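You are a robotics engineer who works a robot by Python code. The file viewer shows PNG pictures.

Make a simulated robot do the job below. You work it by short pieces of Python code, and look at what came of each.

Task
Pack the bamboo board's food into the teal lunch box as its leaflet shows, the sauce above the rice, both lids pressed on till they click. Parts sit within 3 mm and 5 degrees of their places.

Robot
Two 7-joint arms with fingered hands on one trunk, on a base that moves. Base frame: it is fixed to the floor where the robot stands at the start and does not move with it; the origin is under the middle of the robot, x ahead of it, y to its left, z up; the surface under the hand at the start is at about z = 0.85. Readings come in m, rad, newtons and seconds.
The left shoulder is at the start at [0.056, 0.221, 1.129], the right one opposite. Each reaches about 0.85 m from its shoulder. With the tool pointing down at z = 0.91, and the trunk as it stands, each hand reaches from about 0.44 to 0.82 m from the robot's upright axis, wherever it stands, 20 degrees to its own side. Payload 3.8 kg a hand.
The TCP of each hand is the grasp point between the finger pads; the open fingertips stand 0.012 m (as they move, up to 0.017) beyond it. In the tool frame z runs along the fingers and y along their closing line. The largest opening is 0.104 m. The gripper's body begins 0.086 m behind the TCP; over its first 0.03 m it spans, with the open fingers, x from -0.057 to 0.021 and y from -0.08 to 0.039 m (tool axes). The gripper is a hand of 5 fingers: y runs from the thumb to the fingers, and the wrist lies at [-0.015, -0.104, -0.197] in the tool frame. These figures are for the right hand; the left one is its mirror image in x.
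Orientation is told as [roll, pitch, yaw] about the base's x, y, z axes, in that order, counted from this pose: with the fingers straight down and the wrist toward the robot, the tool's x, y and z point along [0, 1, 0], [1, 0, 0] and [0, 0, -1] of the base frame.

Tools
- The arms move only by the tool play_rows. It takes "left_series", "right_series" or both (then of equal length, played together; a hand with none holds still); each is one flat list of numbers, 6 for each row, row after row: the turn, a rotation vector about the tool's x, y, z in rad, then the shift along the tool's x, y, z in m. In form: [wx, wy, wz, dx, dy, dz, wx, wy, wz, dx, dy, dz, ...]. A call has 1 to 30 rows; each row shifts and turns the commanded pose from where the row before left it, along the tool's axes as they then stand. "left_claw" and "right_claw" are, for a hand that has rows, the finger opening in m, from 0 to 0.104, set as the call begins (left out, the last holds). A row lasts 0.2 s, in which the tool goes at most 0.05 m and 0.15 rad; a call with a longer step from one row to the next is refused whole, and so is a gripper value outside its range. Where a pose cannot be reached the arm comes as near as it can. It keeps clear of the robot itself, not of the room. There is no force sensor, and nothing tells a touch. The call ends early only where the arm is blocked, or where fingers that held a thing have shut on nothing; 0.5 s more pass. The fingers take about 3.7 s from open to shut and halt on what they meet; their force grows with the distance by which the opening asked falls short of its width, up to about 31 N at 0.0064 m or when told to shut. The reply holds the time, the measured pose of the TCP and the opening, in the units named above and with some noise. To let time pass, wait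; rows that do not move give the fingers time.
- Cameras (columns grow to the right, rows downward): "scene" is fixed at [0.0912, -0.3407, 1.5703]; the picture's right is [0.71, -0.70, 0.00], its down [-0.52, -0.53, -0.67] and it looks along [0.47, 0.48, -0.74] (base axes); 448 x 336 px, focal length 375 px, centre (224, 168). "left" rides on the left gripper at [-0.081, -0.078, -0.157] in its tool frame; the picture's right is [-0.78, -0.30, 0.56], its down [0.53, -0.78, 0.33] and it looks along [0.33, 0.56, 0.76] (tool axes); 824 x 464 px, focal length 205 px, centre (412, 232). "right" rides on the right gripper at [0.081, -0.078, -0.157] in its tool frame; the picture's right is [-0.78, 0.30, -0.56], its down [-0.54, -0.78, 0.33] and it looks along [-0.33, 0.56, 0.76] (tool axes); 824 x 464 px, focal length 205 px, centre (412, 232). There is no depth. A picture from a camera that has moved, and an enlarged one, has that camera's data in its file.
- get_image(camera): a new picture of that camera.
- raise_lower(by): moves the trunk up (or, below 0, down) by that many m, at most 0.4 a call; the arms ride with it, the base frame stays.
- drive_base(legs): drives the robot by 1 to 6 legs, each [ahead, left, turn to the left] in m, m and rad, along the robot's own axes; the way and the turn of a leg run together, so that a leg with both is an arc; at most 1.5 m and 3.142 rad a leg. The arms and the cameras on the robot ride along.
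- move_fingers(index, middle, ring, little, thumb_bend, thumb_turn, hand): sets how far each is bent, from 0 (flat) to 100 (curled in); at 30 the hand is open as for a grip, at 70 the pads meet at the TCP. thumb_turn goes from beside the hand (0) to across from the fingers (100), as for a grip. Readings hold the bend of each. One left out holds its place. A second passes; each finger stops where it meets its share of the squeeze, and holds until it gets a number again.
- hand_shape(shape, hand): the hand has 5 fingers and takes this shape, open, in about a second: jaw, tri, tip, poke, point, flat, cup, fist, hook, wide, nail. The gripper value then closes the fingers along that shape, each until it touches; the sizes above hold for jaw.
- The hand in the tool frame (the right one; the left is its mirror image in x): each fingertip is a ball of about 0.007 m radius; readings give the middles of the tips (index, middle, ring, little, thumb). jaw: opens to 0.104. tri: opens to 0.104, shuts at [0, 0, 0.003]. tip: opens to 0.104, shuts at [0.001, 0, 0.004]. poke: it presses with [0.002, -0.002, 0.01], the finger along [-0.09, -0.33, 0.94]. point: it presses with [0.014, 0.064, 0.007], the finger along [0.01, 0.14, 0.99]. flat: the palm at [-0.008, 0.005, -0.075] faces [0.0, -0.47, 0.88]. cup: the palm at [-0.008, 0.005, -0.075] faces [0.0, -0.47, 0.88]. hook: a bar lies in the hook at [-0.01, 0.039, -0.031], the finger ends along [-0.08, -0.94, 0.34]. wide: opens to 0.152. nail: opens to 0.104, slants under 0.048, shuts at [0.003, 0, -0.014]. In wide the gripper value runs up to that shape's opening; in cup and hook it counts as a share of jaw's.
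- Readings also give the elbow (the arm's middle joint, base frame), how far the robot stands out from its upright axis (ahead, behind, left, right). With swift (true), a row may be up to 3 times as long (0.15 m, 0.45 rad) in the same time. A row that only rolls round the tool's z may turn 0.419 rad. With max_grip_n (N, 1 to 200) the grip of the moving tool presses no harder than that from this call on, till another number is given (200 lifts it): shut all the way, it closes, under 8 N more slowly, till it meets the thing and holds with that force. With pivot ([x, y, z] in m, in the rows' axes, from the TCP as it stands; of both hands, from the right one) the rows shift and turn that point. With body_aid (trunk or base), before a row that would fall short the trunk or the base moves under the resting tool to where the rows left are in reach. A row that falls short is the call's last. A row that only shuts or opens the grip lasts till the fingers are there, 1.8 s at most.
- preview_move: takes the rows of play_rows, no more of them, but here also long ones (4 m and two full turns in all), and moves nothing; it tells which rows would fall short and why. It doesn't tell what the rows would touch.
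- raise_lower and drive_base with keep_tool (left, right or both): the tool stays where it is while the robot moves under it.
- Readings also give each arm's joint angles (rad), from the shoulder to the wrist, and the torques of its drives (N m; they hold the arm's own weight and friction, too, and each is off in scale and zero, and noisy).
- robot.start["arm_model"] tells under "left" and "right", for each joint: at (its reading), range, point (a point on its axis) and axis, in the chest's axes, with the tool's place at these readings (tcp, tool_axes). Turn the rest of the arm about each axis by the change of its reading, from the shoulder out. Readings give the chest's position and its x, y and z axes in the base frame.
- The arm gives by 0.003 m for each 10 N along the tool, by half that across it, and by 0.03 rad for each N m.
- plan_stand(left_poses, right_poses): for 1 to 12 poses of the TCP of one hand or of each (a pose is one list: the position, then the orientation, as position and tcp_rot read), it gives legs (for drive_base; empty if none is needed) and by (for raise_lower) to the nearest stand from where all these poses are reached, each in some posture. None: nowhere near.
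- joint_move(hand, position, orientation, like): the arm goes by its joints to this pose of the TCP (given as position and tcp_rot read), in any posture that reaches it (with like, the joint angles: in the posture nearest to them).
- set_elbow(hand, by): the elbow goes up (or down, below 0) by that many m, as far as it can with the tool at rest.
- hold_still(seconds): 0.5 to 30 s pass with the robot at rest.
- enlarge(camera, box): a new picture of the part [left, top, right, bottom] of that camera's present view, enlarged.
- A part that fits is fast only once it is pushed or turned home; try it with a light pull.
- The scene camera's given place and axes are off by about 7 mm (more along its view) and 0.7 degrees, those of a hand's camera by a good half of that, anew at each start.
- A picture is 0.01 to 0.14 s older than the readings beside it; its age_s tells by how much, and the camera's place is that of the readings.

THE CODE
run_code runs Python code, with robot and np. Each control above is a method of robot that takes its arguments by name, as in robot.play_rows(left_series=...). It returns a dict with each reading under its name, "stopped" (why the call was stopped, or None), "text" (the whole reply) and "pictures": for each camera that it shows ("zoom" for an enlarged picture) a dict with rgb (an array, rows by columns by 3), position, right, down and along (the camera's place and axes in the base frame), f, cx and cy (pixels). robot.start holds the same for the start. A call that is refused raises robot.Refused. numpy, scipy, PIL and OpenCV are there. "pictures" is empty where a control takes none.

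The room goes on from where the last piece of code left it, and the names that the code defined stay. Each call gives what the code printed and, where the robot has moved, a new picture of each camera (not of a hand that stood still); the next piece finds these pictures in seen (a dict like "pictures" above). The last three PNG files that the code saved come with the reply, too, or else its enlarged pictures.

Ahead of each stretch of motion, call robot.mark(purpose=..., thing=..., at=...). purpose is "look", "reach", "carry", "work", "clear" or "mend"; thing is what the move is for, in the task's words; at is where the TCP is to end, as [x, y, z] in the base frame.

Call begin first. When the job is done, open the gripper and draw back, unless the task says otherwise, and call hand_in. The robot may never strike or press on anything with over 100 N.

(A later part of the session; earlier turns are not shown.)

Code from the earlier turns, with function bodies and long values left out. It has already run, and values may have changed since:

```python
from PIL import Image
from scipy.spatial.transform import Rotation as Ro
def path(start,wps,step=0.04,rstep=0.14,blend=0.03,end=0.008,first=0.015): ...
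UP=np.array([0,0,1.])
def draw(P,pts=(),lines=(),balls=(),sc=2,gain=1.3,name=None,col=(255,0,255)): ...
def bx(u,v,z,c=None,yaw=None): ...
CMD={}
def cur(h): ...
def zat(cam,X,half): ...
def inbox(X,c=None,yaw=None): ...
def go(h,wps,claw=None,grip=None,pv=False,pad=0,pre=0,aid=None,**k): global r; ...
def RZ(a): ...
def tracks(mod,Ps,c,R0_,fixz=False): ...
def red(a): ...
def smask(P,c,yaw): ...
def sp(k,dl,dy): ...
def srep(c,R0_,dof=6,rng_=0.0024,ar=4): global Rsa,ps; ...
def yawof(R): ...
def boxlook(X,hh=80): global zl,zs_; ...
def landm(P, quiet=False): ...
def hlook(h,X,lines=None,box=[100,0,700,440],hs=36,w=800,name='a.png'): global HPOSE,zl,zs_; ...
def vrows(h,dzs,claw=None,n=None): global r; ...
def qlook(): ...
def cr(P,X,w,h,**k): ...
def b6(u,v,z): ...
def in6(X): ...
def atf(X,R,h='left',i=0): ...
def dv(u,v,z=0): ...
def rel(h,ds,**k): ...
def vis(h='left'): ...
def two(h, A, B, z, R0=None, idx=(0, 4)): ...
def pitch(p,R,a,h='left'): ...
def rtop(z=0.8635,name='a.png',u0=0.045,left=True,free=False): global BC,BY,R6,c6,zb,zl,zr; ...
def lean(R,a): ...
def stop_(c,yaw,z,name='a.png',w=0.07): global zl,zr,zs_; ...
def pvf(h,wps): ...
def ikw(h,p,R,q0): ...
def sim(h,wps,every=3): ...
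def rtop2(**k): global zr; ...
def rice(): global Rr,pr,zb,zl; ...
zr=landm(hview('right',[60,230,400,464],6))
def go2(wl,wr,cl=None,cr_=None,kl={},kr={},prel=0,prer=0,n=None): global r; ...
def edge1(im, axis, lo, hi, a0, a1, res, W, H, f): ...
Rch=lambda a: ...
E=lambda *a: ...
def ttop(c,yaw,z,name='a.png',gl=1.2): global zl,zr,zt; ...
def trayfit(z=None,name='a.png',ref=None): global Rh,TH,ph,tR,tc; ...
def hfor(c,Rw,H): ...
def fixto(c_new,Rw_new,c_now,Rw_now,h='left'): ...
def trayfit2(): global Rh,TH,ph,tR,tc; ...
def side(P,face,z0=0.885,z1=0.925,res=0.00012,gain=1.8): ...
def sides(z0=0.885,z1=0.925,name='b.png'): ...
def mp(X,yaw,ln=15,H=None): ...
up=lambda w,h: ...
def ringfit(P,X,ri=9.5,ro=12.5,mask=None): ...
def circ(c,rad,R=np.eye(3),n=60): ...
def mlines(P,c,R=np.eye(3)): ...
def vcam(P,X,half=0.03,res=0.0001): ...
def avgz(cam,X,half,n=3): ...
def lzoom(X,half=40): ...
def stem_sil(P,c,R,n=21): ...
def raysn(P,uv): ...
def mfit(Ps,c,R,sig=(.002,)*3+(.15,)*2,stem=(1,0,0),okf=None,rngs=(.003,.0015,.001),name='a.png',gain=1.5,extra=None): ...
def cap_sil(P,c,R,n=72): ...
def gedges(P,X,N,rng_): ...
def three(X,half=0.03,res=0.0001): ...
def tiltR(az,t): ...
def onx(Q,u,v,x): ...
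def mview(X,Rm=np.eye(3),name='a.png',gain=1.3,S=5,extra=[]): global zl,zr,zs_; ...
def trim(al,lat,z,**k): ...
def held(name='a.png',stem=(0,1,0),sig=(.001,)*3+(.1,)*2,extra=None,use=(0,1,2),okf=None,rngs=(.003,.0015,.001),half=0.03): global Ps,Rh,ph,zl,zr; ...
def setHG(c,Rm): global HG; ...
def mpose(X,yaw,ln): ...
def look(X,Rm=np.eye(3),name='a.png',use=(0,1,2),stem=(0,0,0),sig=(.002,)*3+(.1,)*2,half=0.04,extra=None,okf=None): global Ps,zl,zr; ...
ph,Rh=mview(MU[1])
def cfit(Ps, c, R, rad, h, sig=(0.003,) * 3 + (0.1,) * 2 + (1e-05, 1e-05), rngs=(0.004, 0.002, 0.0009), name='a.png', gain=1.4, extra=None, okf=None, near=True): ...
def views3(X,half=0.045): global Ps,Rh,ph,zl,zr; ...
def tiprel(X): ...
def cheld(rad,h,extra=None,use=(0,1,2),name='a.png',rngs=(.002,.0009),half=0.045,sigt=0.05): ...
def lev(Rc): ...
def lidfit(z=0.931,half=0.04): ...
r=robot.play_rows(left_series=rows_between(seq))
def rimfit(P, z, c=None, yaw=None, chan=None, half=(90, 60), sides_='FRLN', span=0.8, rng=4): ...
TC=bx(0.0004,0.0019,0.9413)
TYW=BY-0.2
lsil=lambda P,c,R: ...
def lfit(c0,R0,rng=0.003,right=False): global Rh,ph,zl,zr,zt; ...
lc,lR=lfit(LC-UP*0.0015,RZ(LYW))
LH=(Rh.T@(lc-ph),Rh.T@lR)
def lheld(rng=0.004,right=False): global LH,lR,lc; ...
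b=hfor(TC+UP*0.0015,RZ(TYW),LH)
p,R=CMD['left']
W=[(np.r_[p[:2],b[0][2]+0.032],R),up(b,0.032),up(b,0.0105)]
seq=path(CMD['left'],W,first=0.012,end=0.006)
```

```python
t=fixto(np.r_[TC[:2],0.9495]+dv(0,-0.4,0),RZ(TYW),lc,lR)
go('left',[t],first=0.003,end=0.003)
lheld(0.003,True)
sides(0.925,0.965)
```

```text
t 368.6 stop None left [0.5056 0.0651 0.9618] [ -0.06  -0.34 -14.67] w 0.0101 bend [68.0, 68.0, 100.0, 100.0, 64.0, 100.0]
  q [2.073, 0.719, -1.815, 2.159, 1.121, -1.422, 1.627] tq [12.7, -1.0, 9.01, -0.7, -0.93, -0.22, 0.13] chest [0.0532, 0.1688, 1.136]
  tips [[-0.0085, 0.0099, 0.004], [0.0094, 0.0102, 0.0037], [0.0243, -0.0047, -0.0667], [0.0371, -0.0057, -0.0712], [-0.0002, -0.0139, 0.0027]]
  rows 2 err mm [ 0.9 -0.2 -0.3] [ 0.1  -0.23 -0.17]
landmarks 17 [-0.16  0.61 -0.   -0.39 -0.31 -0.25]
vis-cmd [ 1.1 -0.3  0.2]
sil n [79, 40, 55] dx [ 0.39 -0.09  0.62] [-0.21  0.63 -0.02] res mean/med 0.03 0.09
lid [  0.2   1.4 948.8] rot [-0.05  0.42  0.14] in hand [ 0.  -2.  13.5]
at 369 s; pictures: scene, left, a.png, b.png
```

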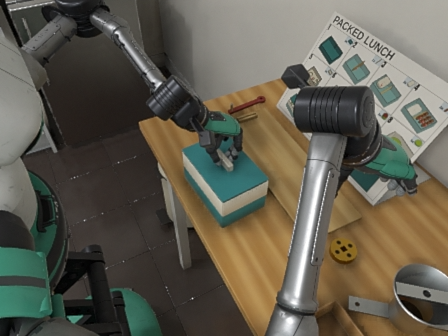

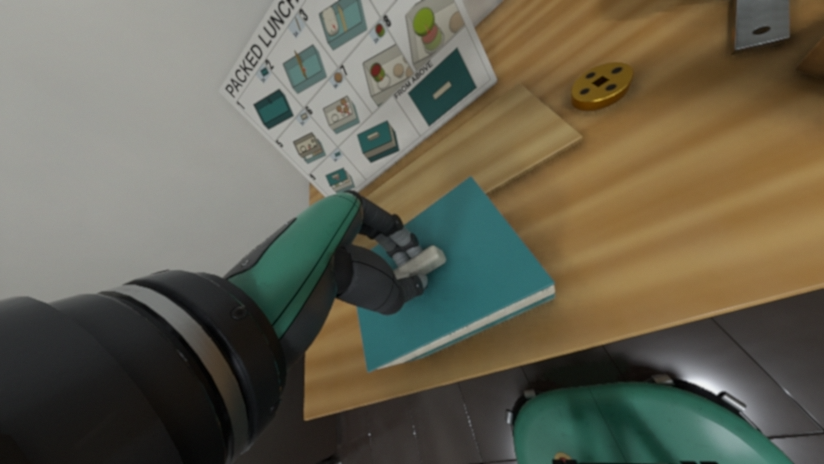

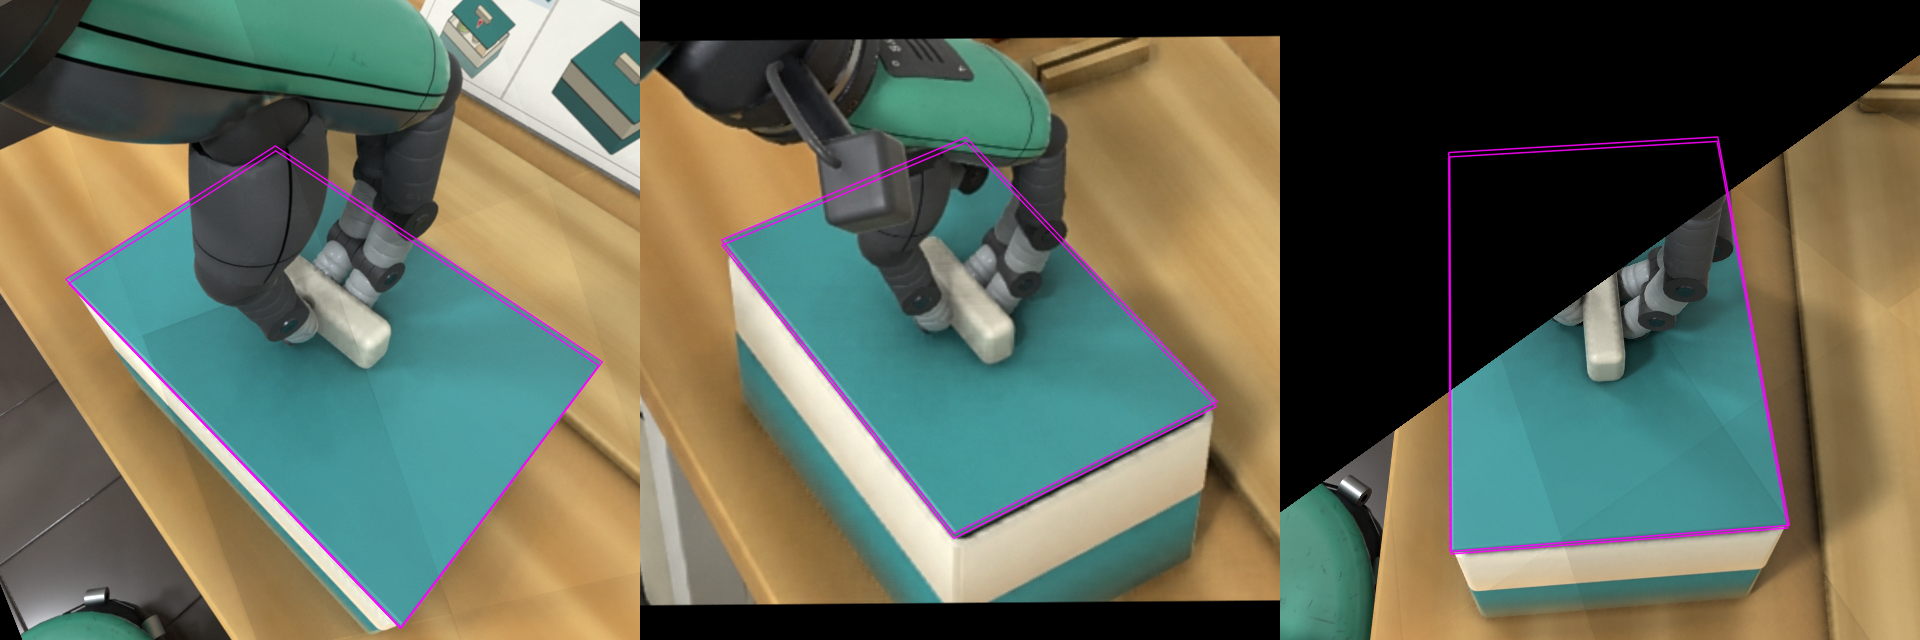

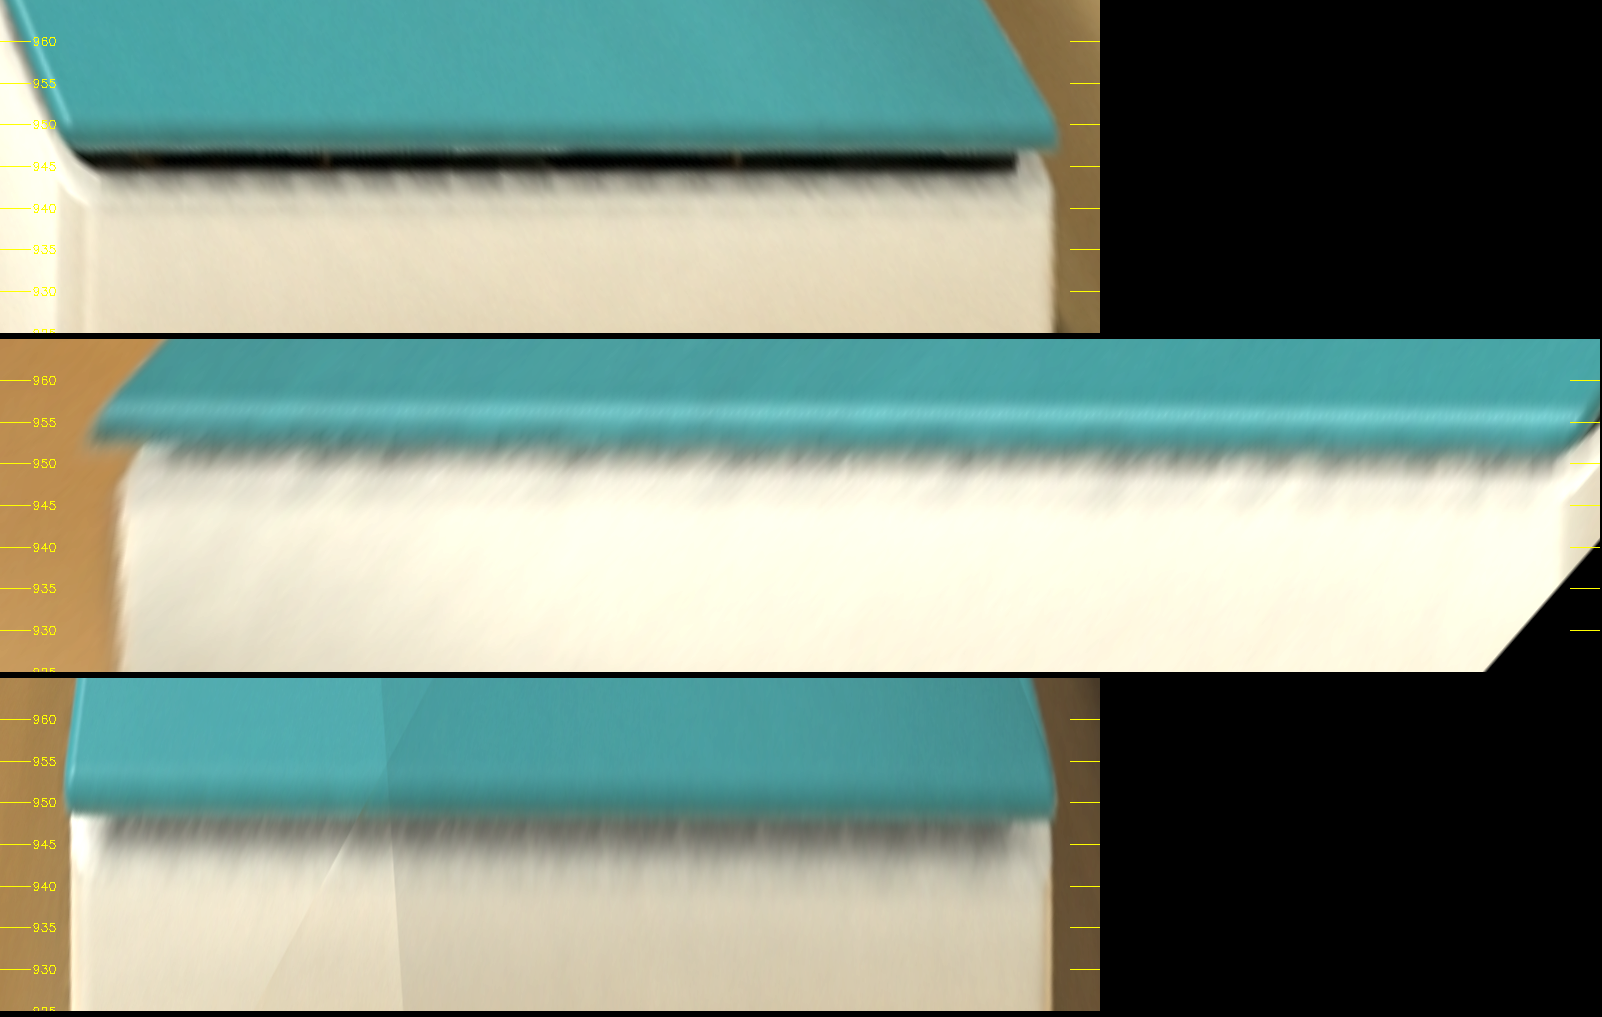

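```python
vrows('left',[-0.003,-0.0025,-0.002])
lheld(0.003,True)
sides(0.925,0.965)
def zsave():
    return dict(R=zat('scene',bx(0.09,0,0.93),26),N=zat('scene',bx(0,-0.06,0.93),36),r=zr)
S0=zsave()
```

```text
t 369.4 stop None left [0.5054 0.0644 0.9578] [ -0.23  -0.4  -14.73] w 0.0102 bend [68.0, 68.0, 100.0, 100.0, 64.0, 100.0]
  q [2.065, 0.719, -1.819, 2.161, 1.103, -1.417, 1.634] tq [9.86, -0.19, 6.82, 0.01, -0.19, -0.25, 0.02] chest [0.0526, 0.1691, 1.1362]
  tips [[-0.0085, 0.0099, 0.004], [0.0094, 0.0102, 0.0037], [0.0243, -0.0047, -0.0667], [0.0371, -0.0057, -0.0712], [-0.0002, -0.0139, 0.0027]]
landmarks 17 [ 0.31 -0.39 -0.01  0.09 -0.99  0.1 ]
vis-cmd [ 1.4 -0.2  3.8]
sil n [79, 39, 56] dx [ 0.65 -0.72  0.4 ] [-0.12 -0.14 -0.03] res mean/med 0.04 0.07
lid [  0.1   1.6 945. ] rot [-0.24  0.14  0.1 ] in hand [ 0.  -2.  13.4]
at 369 s; pictures: scene, left, a.png, b.png
```

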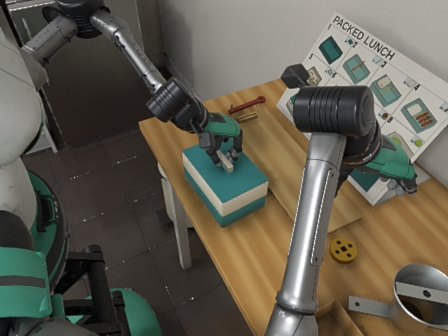

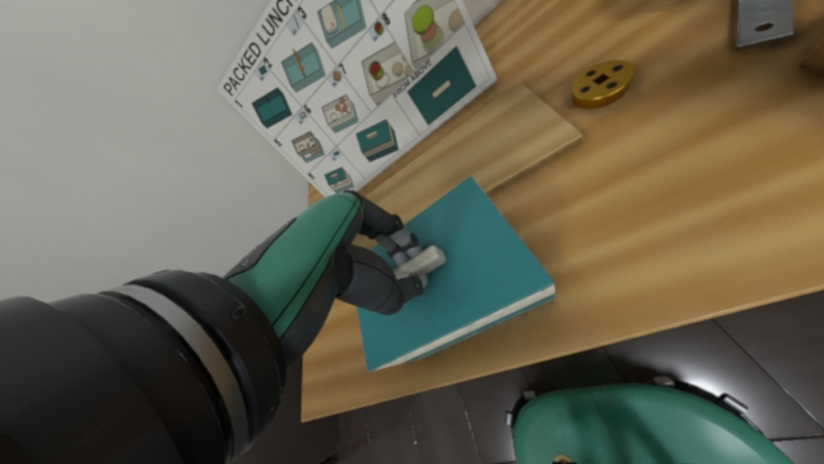

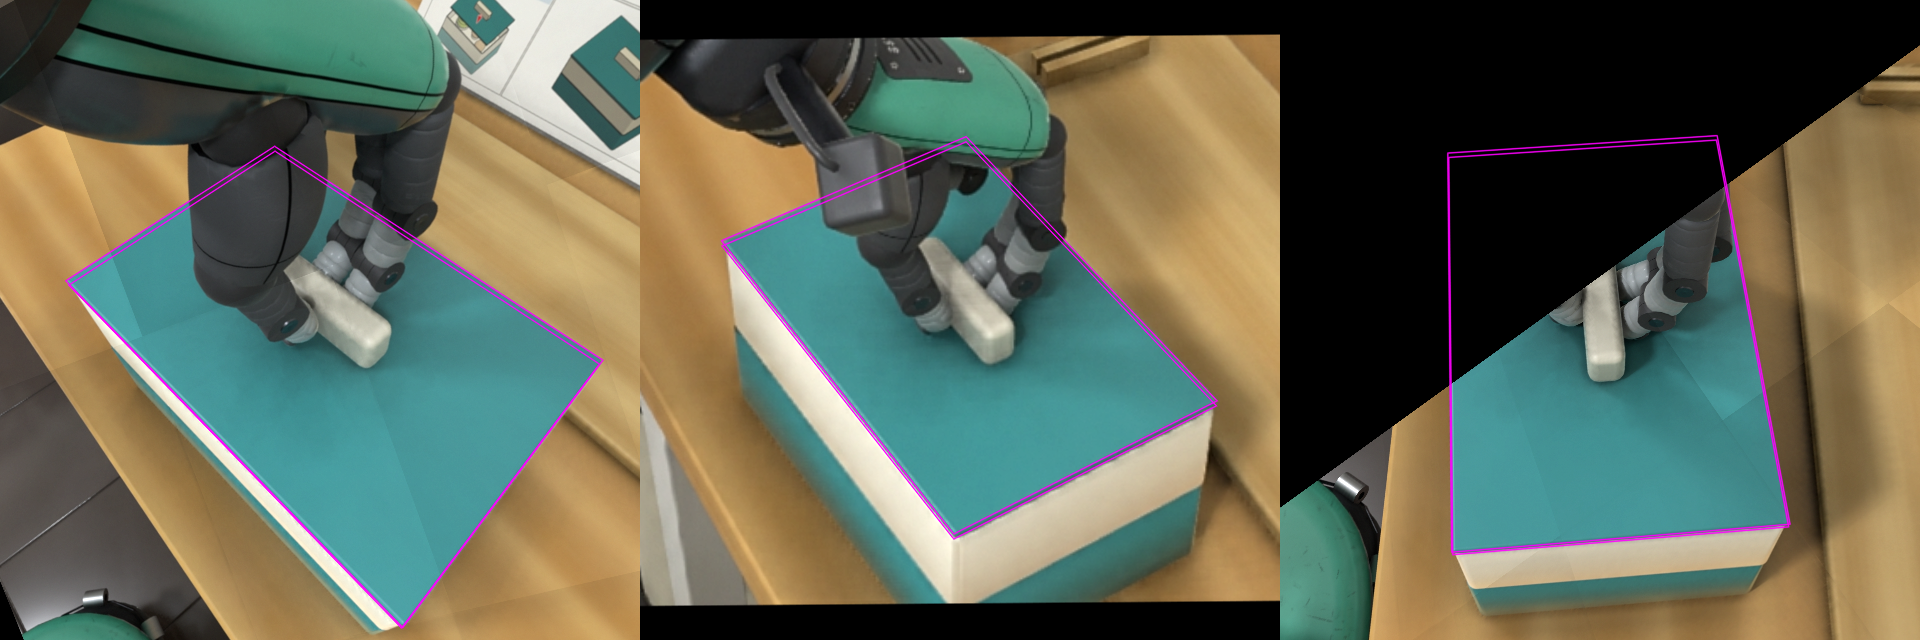

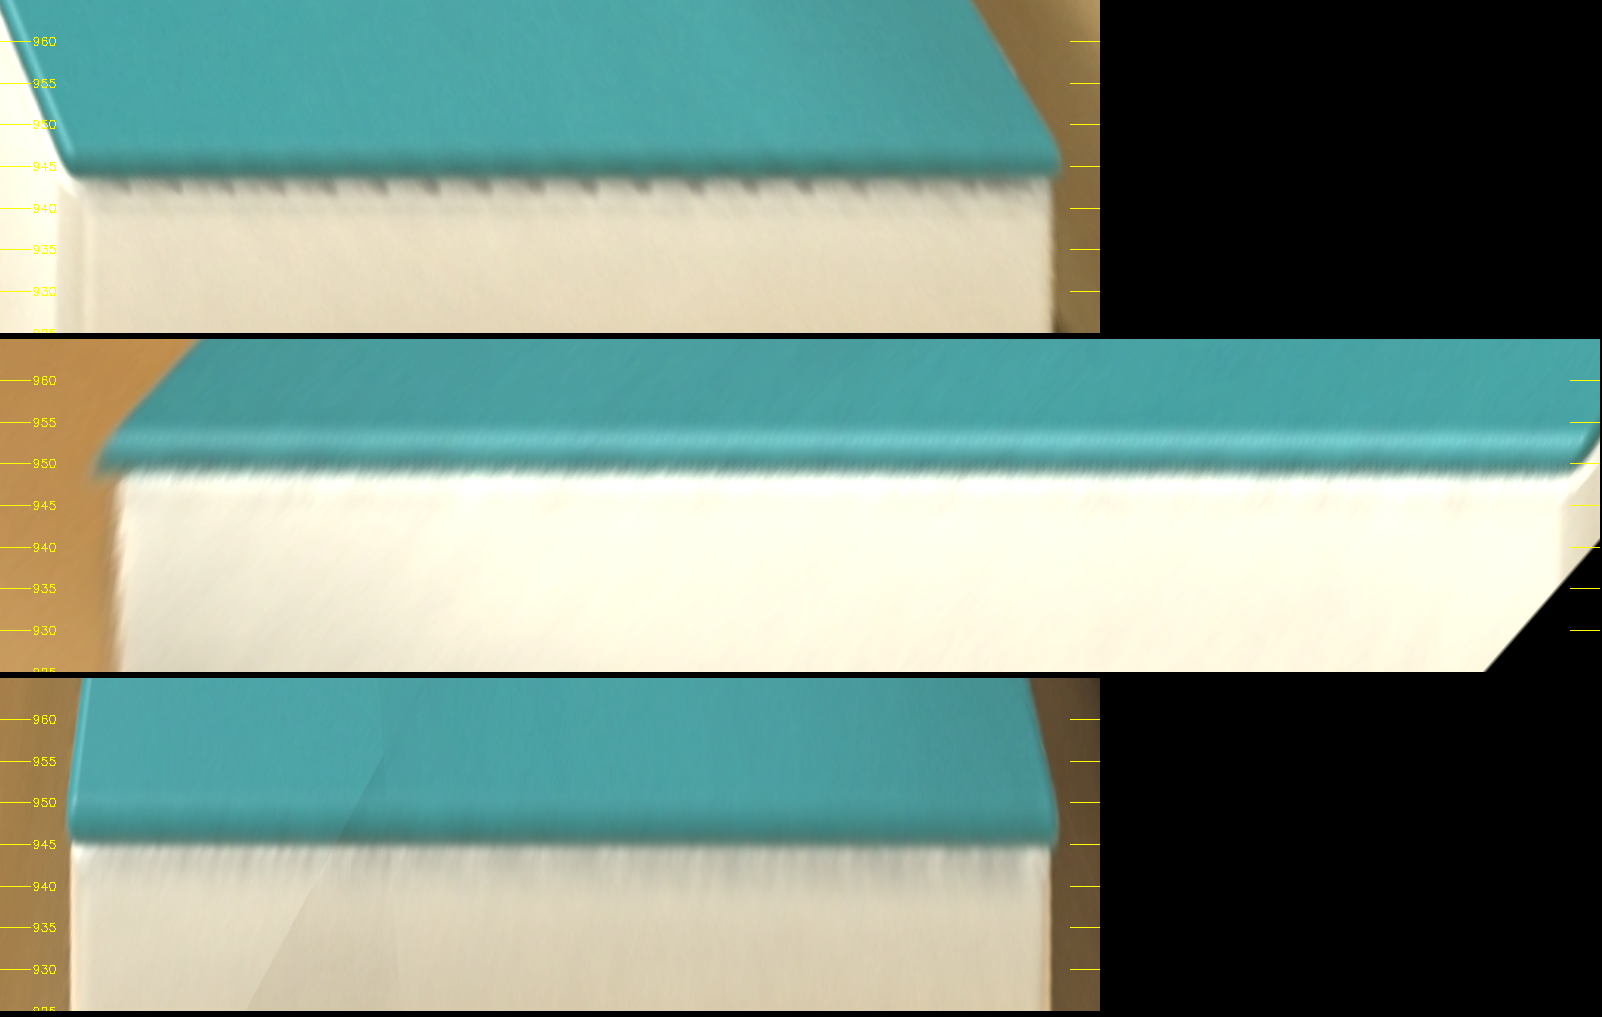

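```python
robot.mark(purpose="work",thing="lunch box lid",at=[float(CMD['left'][0][0]),float(CMD['left'][0][1]),0.955])
Z0=CMD['left'][0][2]
vrows('left',[-0.002,-0.002,-0.002])
lheld(0.003,True)
sides(0.925,0.965)
S1=zsave()
```

```text
t 370.2 stop None left [0.5055 0.0646 0.9575] [ -0.34  -0.63 -14.67] w 0.0102 bend [68.0, 68.0, 100.0, 100.0, 64.0, 100.0]
  q [2.059, 0.724, -1.819, 2.161, 1.096, -1.412, 1.634] tq [5.36, -0.32, 2.18, 1.36, 0.79, -0.47, -0.17] chest [0.0506, 0.1689, 1.1367]
  tips [[-0.0085, 0.0099, 0.004], [0.0094, 0.0102, 0.0037], [0.0246, -0.0041, -0.066], [0.0371, -0.0057, -0.0712], [-0.0002, -0.0139, 0.0027]]
landmarks 17 [ 0.27  0.42  0.3  -0.32 -0.11 -0.34]
vis-cmd [ 1.4 -0.2  9.6]
sil n [77, 39, 56] dx [ 0.02 -0.06  0.46] [ 0.29  0.22 -0.  ] res mean/med 0.03 0.09
lid [  0.1   1.8 944.9] rot [-0.22  0.23  0.15] in hand [-0.  -2.  13.4]
at 370 s; pictures: scene, a.png, b.png
```

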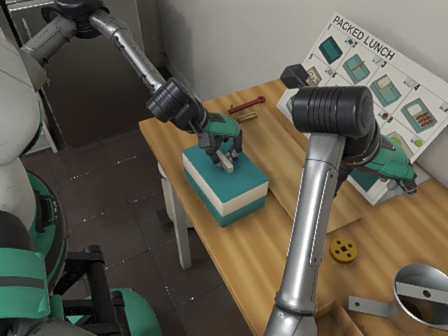

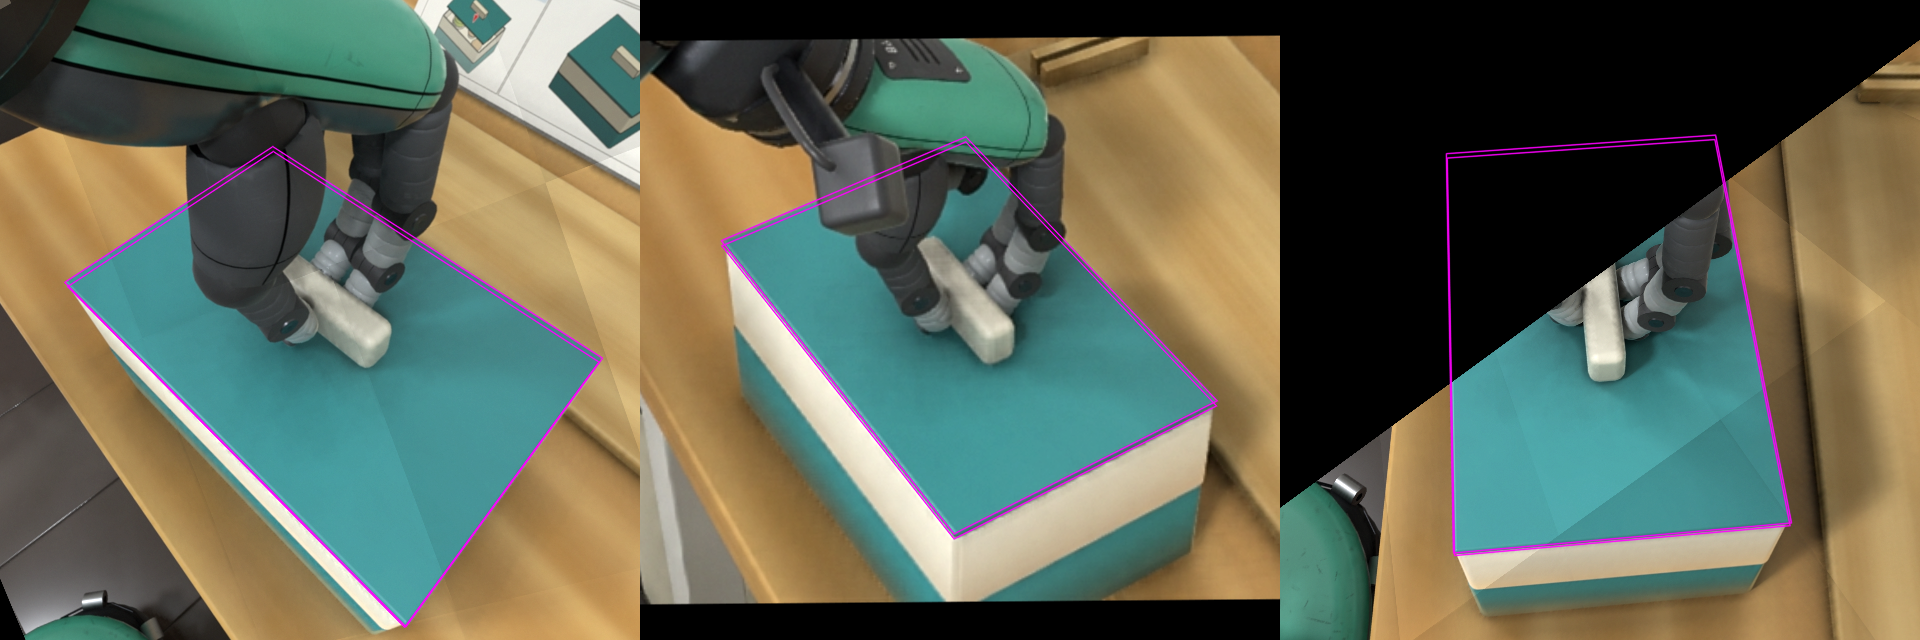

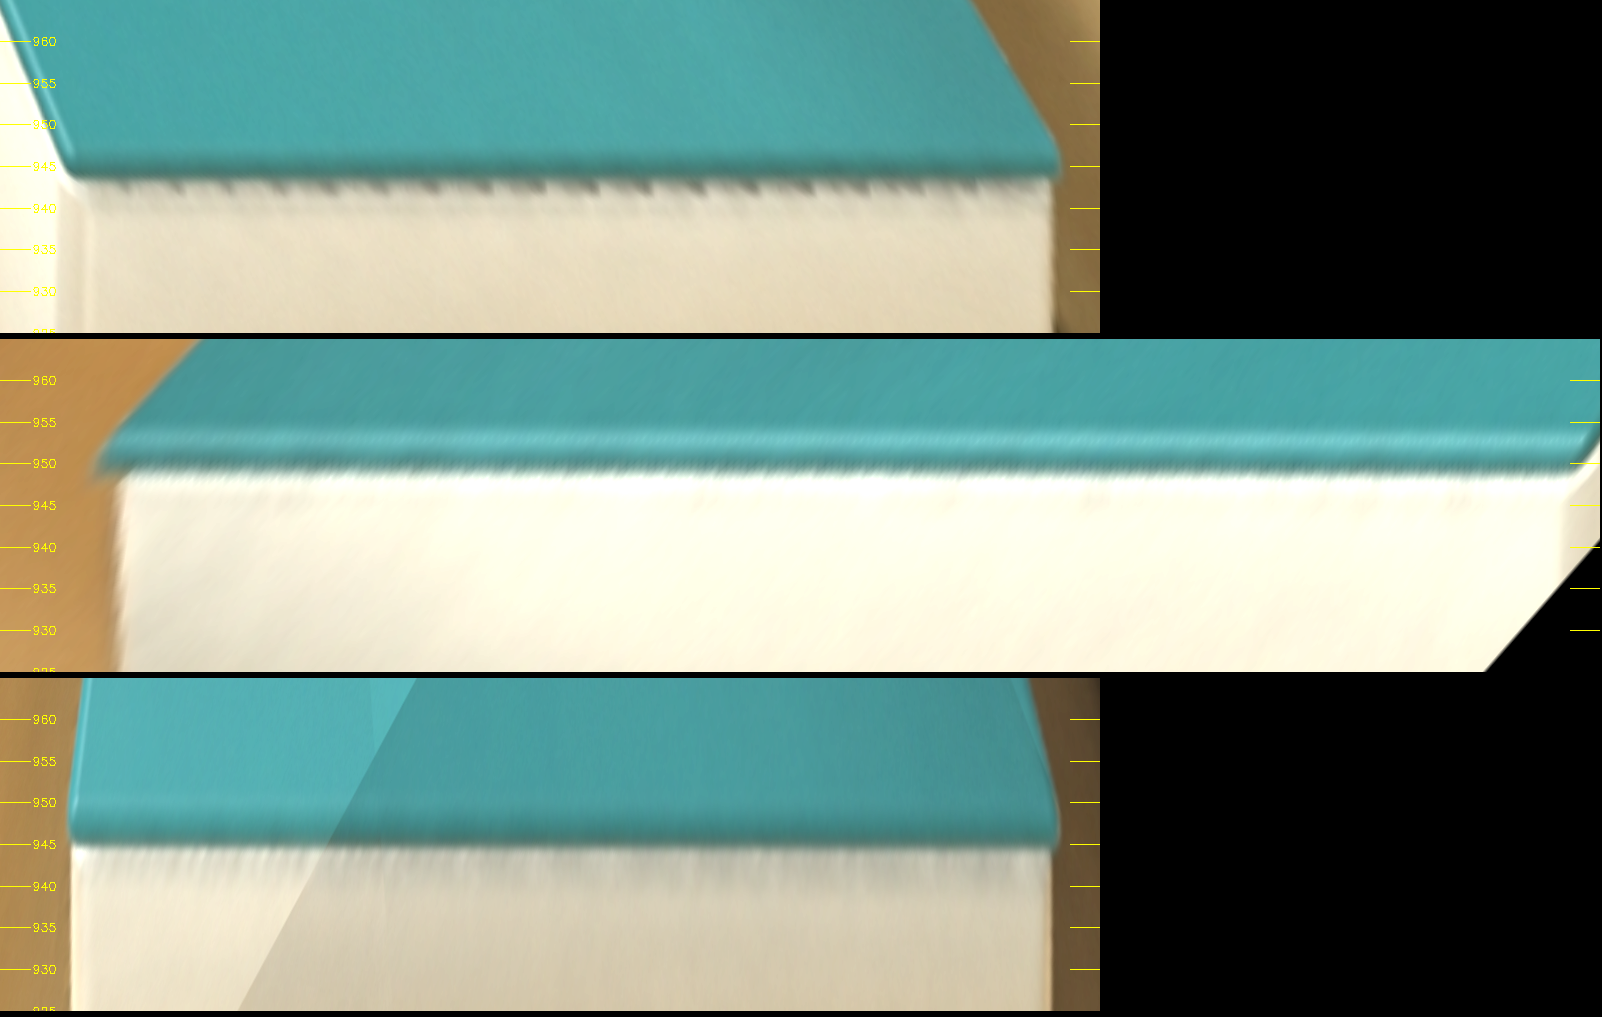

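```python
vrows('left',[-0.002,-0.0015,-0.0015])
lheld(0.003,True)
sides(0.925,0.965)
S2=zsave()
```

```text
t 370.9 stop None left [0.5058 0.0641 0.9581] [ -0.46  -0.63 -14.55] w 0.0102 bend [68.0, 69.0, 100.0, 100.0, 64.0, 100.0]
  q [2.066, 0.716, -1.834, 2.155, 1.096, -1.401, 1.642] tq [3.53, -1.41, 0.65, 1.13, 0.99, -0.03, -0.14] chest [0.0496, 0.1705, 1.1363]
  tips [[-0.0085, 0.0099, 0.004], [0.0094, 0.0102, 0.0037], [0.0246, -0.004, -0.0646], [0.0371, -0.0057, -0.0712], [-0.0002, -0.0139, 0.0027]]
landmarks 17 [ 0.75 -0.41  1.02 -0.39 -0.21  0.25]
vis-cmd [ 1.3 -1.  13.9]
sil n [77, 39, 57] dx [0.59 0.47 0.2 ] [ 0.2  -0.04 -0.17] res mean/med 0.05 0.07
lid [  0.6   1.7 944.2] rot [-0.14  0.25  0.13] in hand [ 0.3 -2.1 13.3]
at 371 s; pictures: scene, a.png, b.png
```

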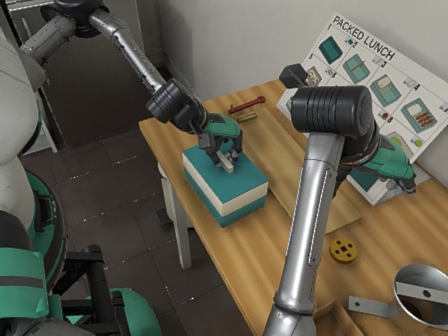

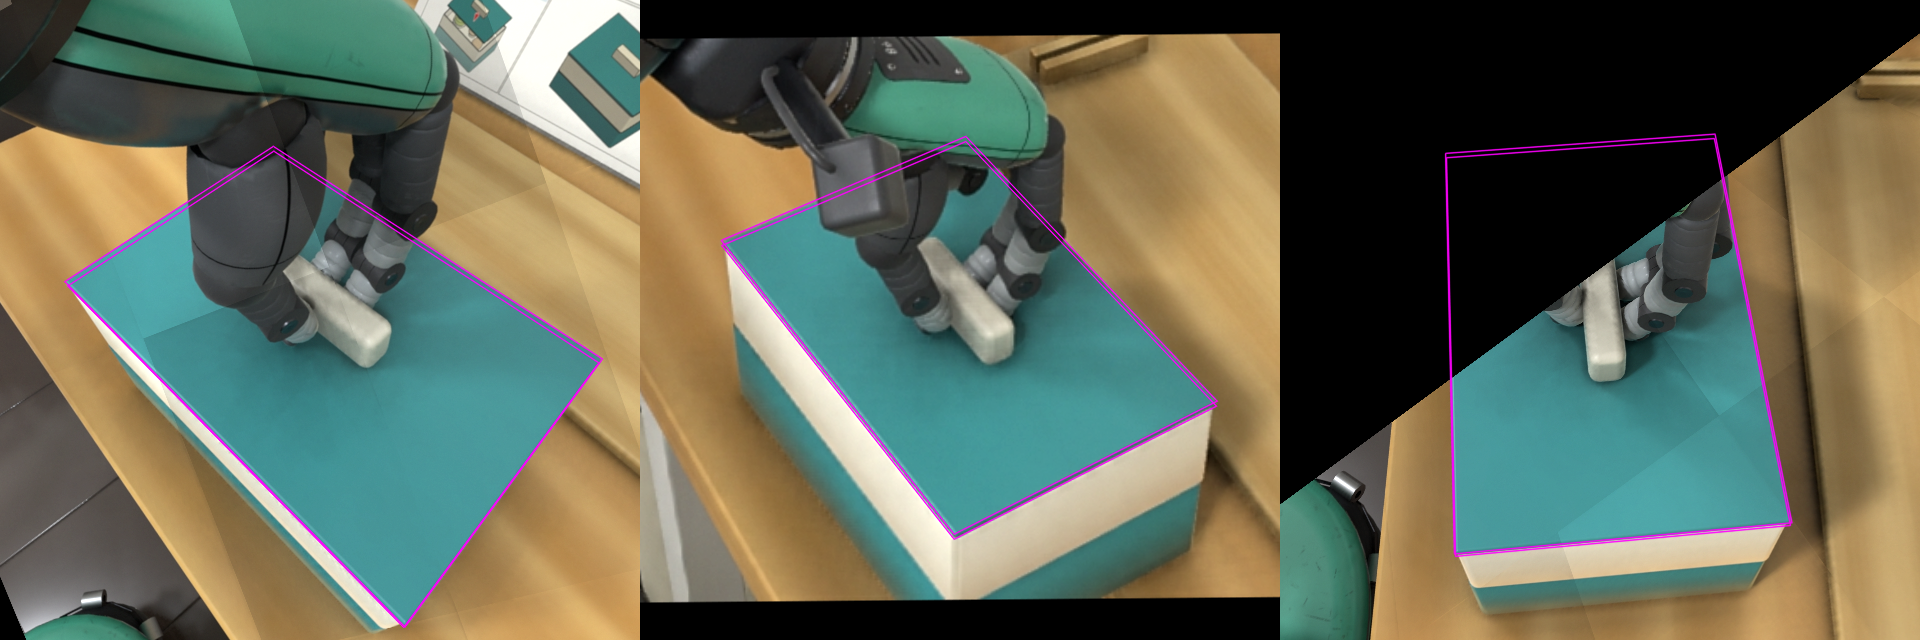

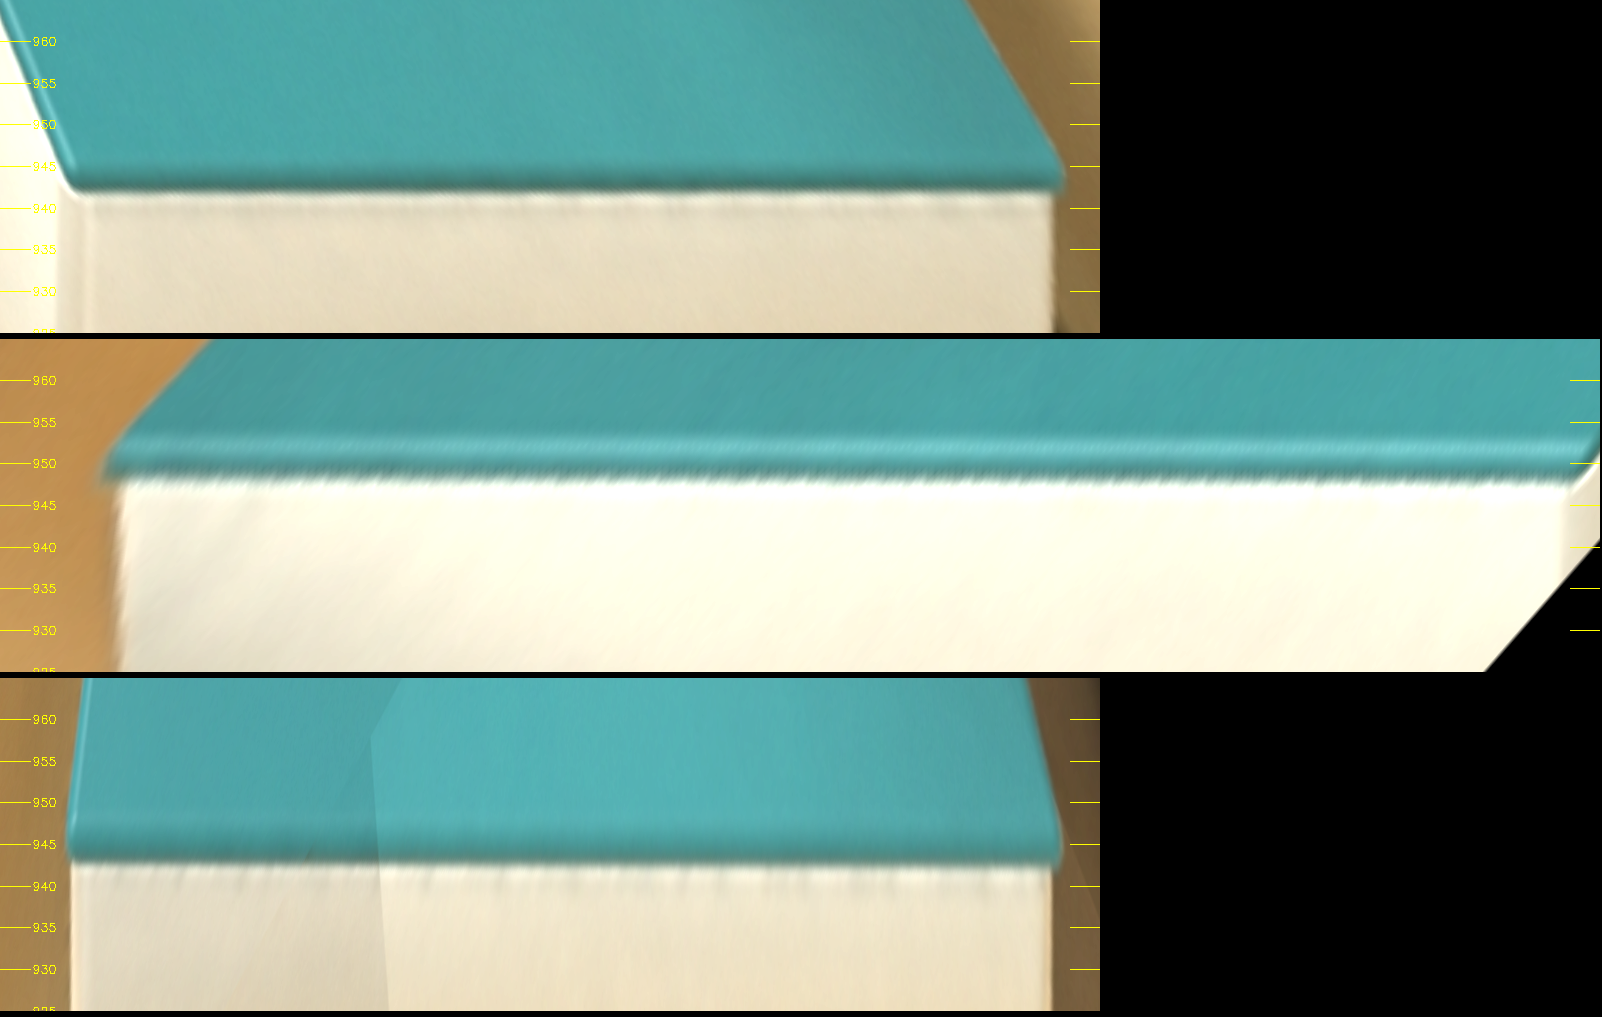

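```python
cs=[bx(-0.09,-0.058,0.942),bx(0.09,-0.058,0.942),bx(0.09,0.062,0.942)]
rowsI=[]
for S in (S1,S2):
    rowsI.append(np.hstack([draw(vcam(S['N' if i<1 else 'R'],c,0.016,0.00005),sc=1,gain=1.0) for i,c in enumerate(cs)]))
Image.fromarray(np.vstack(rowsI)).save('a.png')
```

```text
at 371 s; pictures: a.png
```

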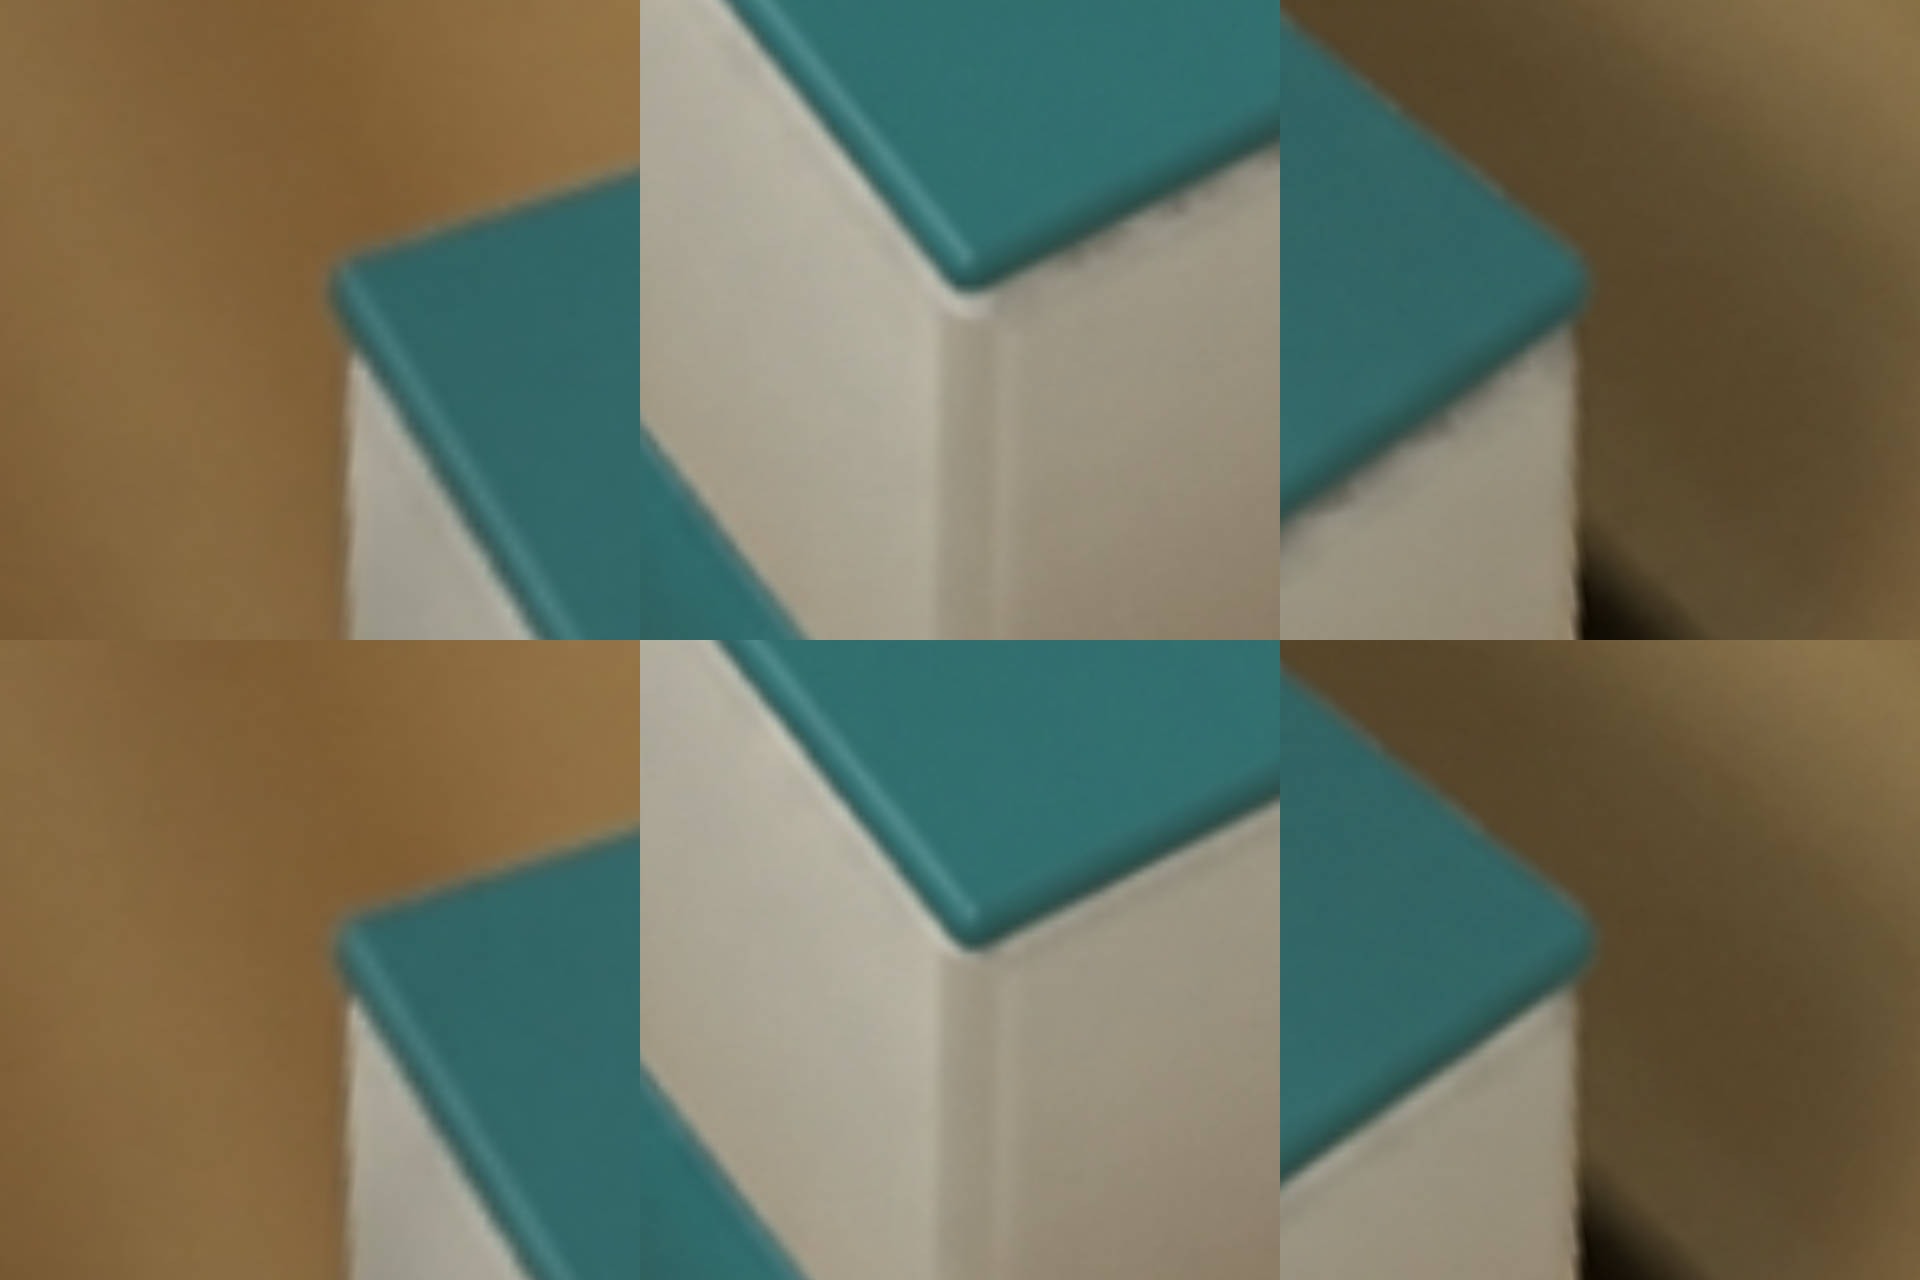

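```python
vrows('left',[-0.002,-0.0015])
lheld(0.003,True)
sides(0.925,0.965)
S3=zsave()
rowsI=[]
for S in (S2,S3):
    rowsI.append(np.hstack([draw(vcam(S['N' if i<1 else 'R'],c,0.016,0.00005),sc=1,gain=1.0) for i,c in enumerate(cs)]))
Image.fromarray(np.vstack(rowsI)).save('a.png')
sides(0.885,0.925,'c.png')
```

```text
t 371.5 stop None left [0.5057 0.064  0.958 ] [ -0.52  -0.8  -14.55] w 0.0103 bend [68.0, 68.0, 100.0, 100.0, 64.0, 100.0]
  q [2.063, 0.716, -1.834, 2.155, 1.093, -1.4, 1.644] tq [0.45, -3.15, -1.58, 1.82, 1.73, 0.41, -0.15] chest [0.049, 0.1696, 1.1373]
  tips [[-0.0085, 0.0099, 0.004], [0.0106, 0.0095, 0.0043], [0.0246, -0.004, -0.0646], [0.0371, -0.0057, -0.0712], [-0.0002, -0.0139, 0.0027]]
landmarks 17 [ 0.32  0.01  0.35 -0.22 -0.25  0.33]
vis-cmd [ 1.2 -1.3 17.1]
sil n [77, 41, 57] dx [0.56 0.11 0.04] [ 0.13  0.07 -0.07] res mean/med 0.05 0.07
lid [  0.8   1.7 944. ] rot [-0.16  0.24  0.15] in hand [ 0.4 -2.1 13.3]
at 372 s; pictures: scene, b.png, a.png, c.png
```

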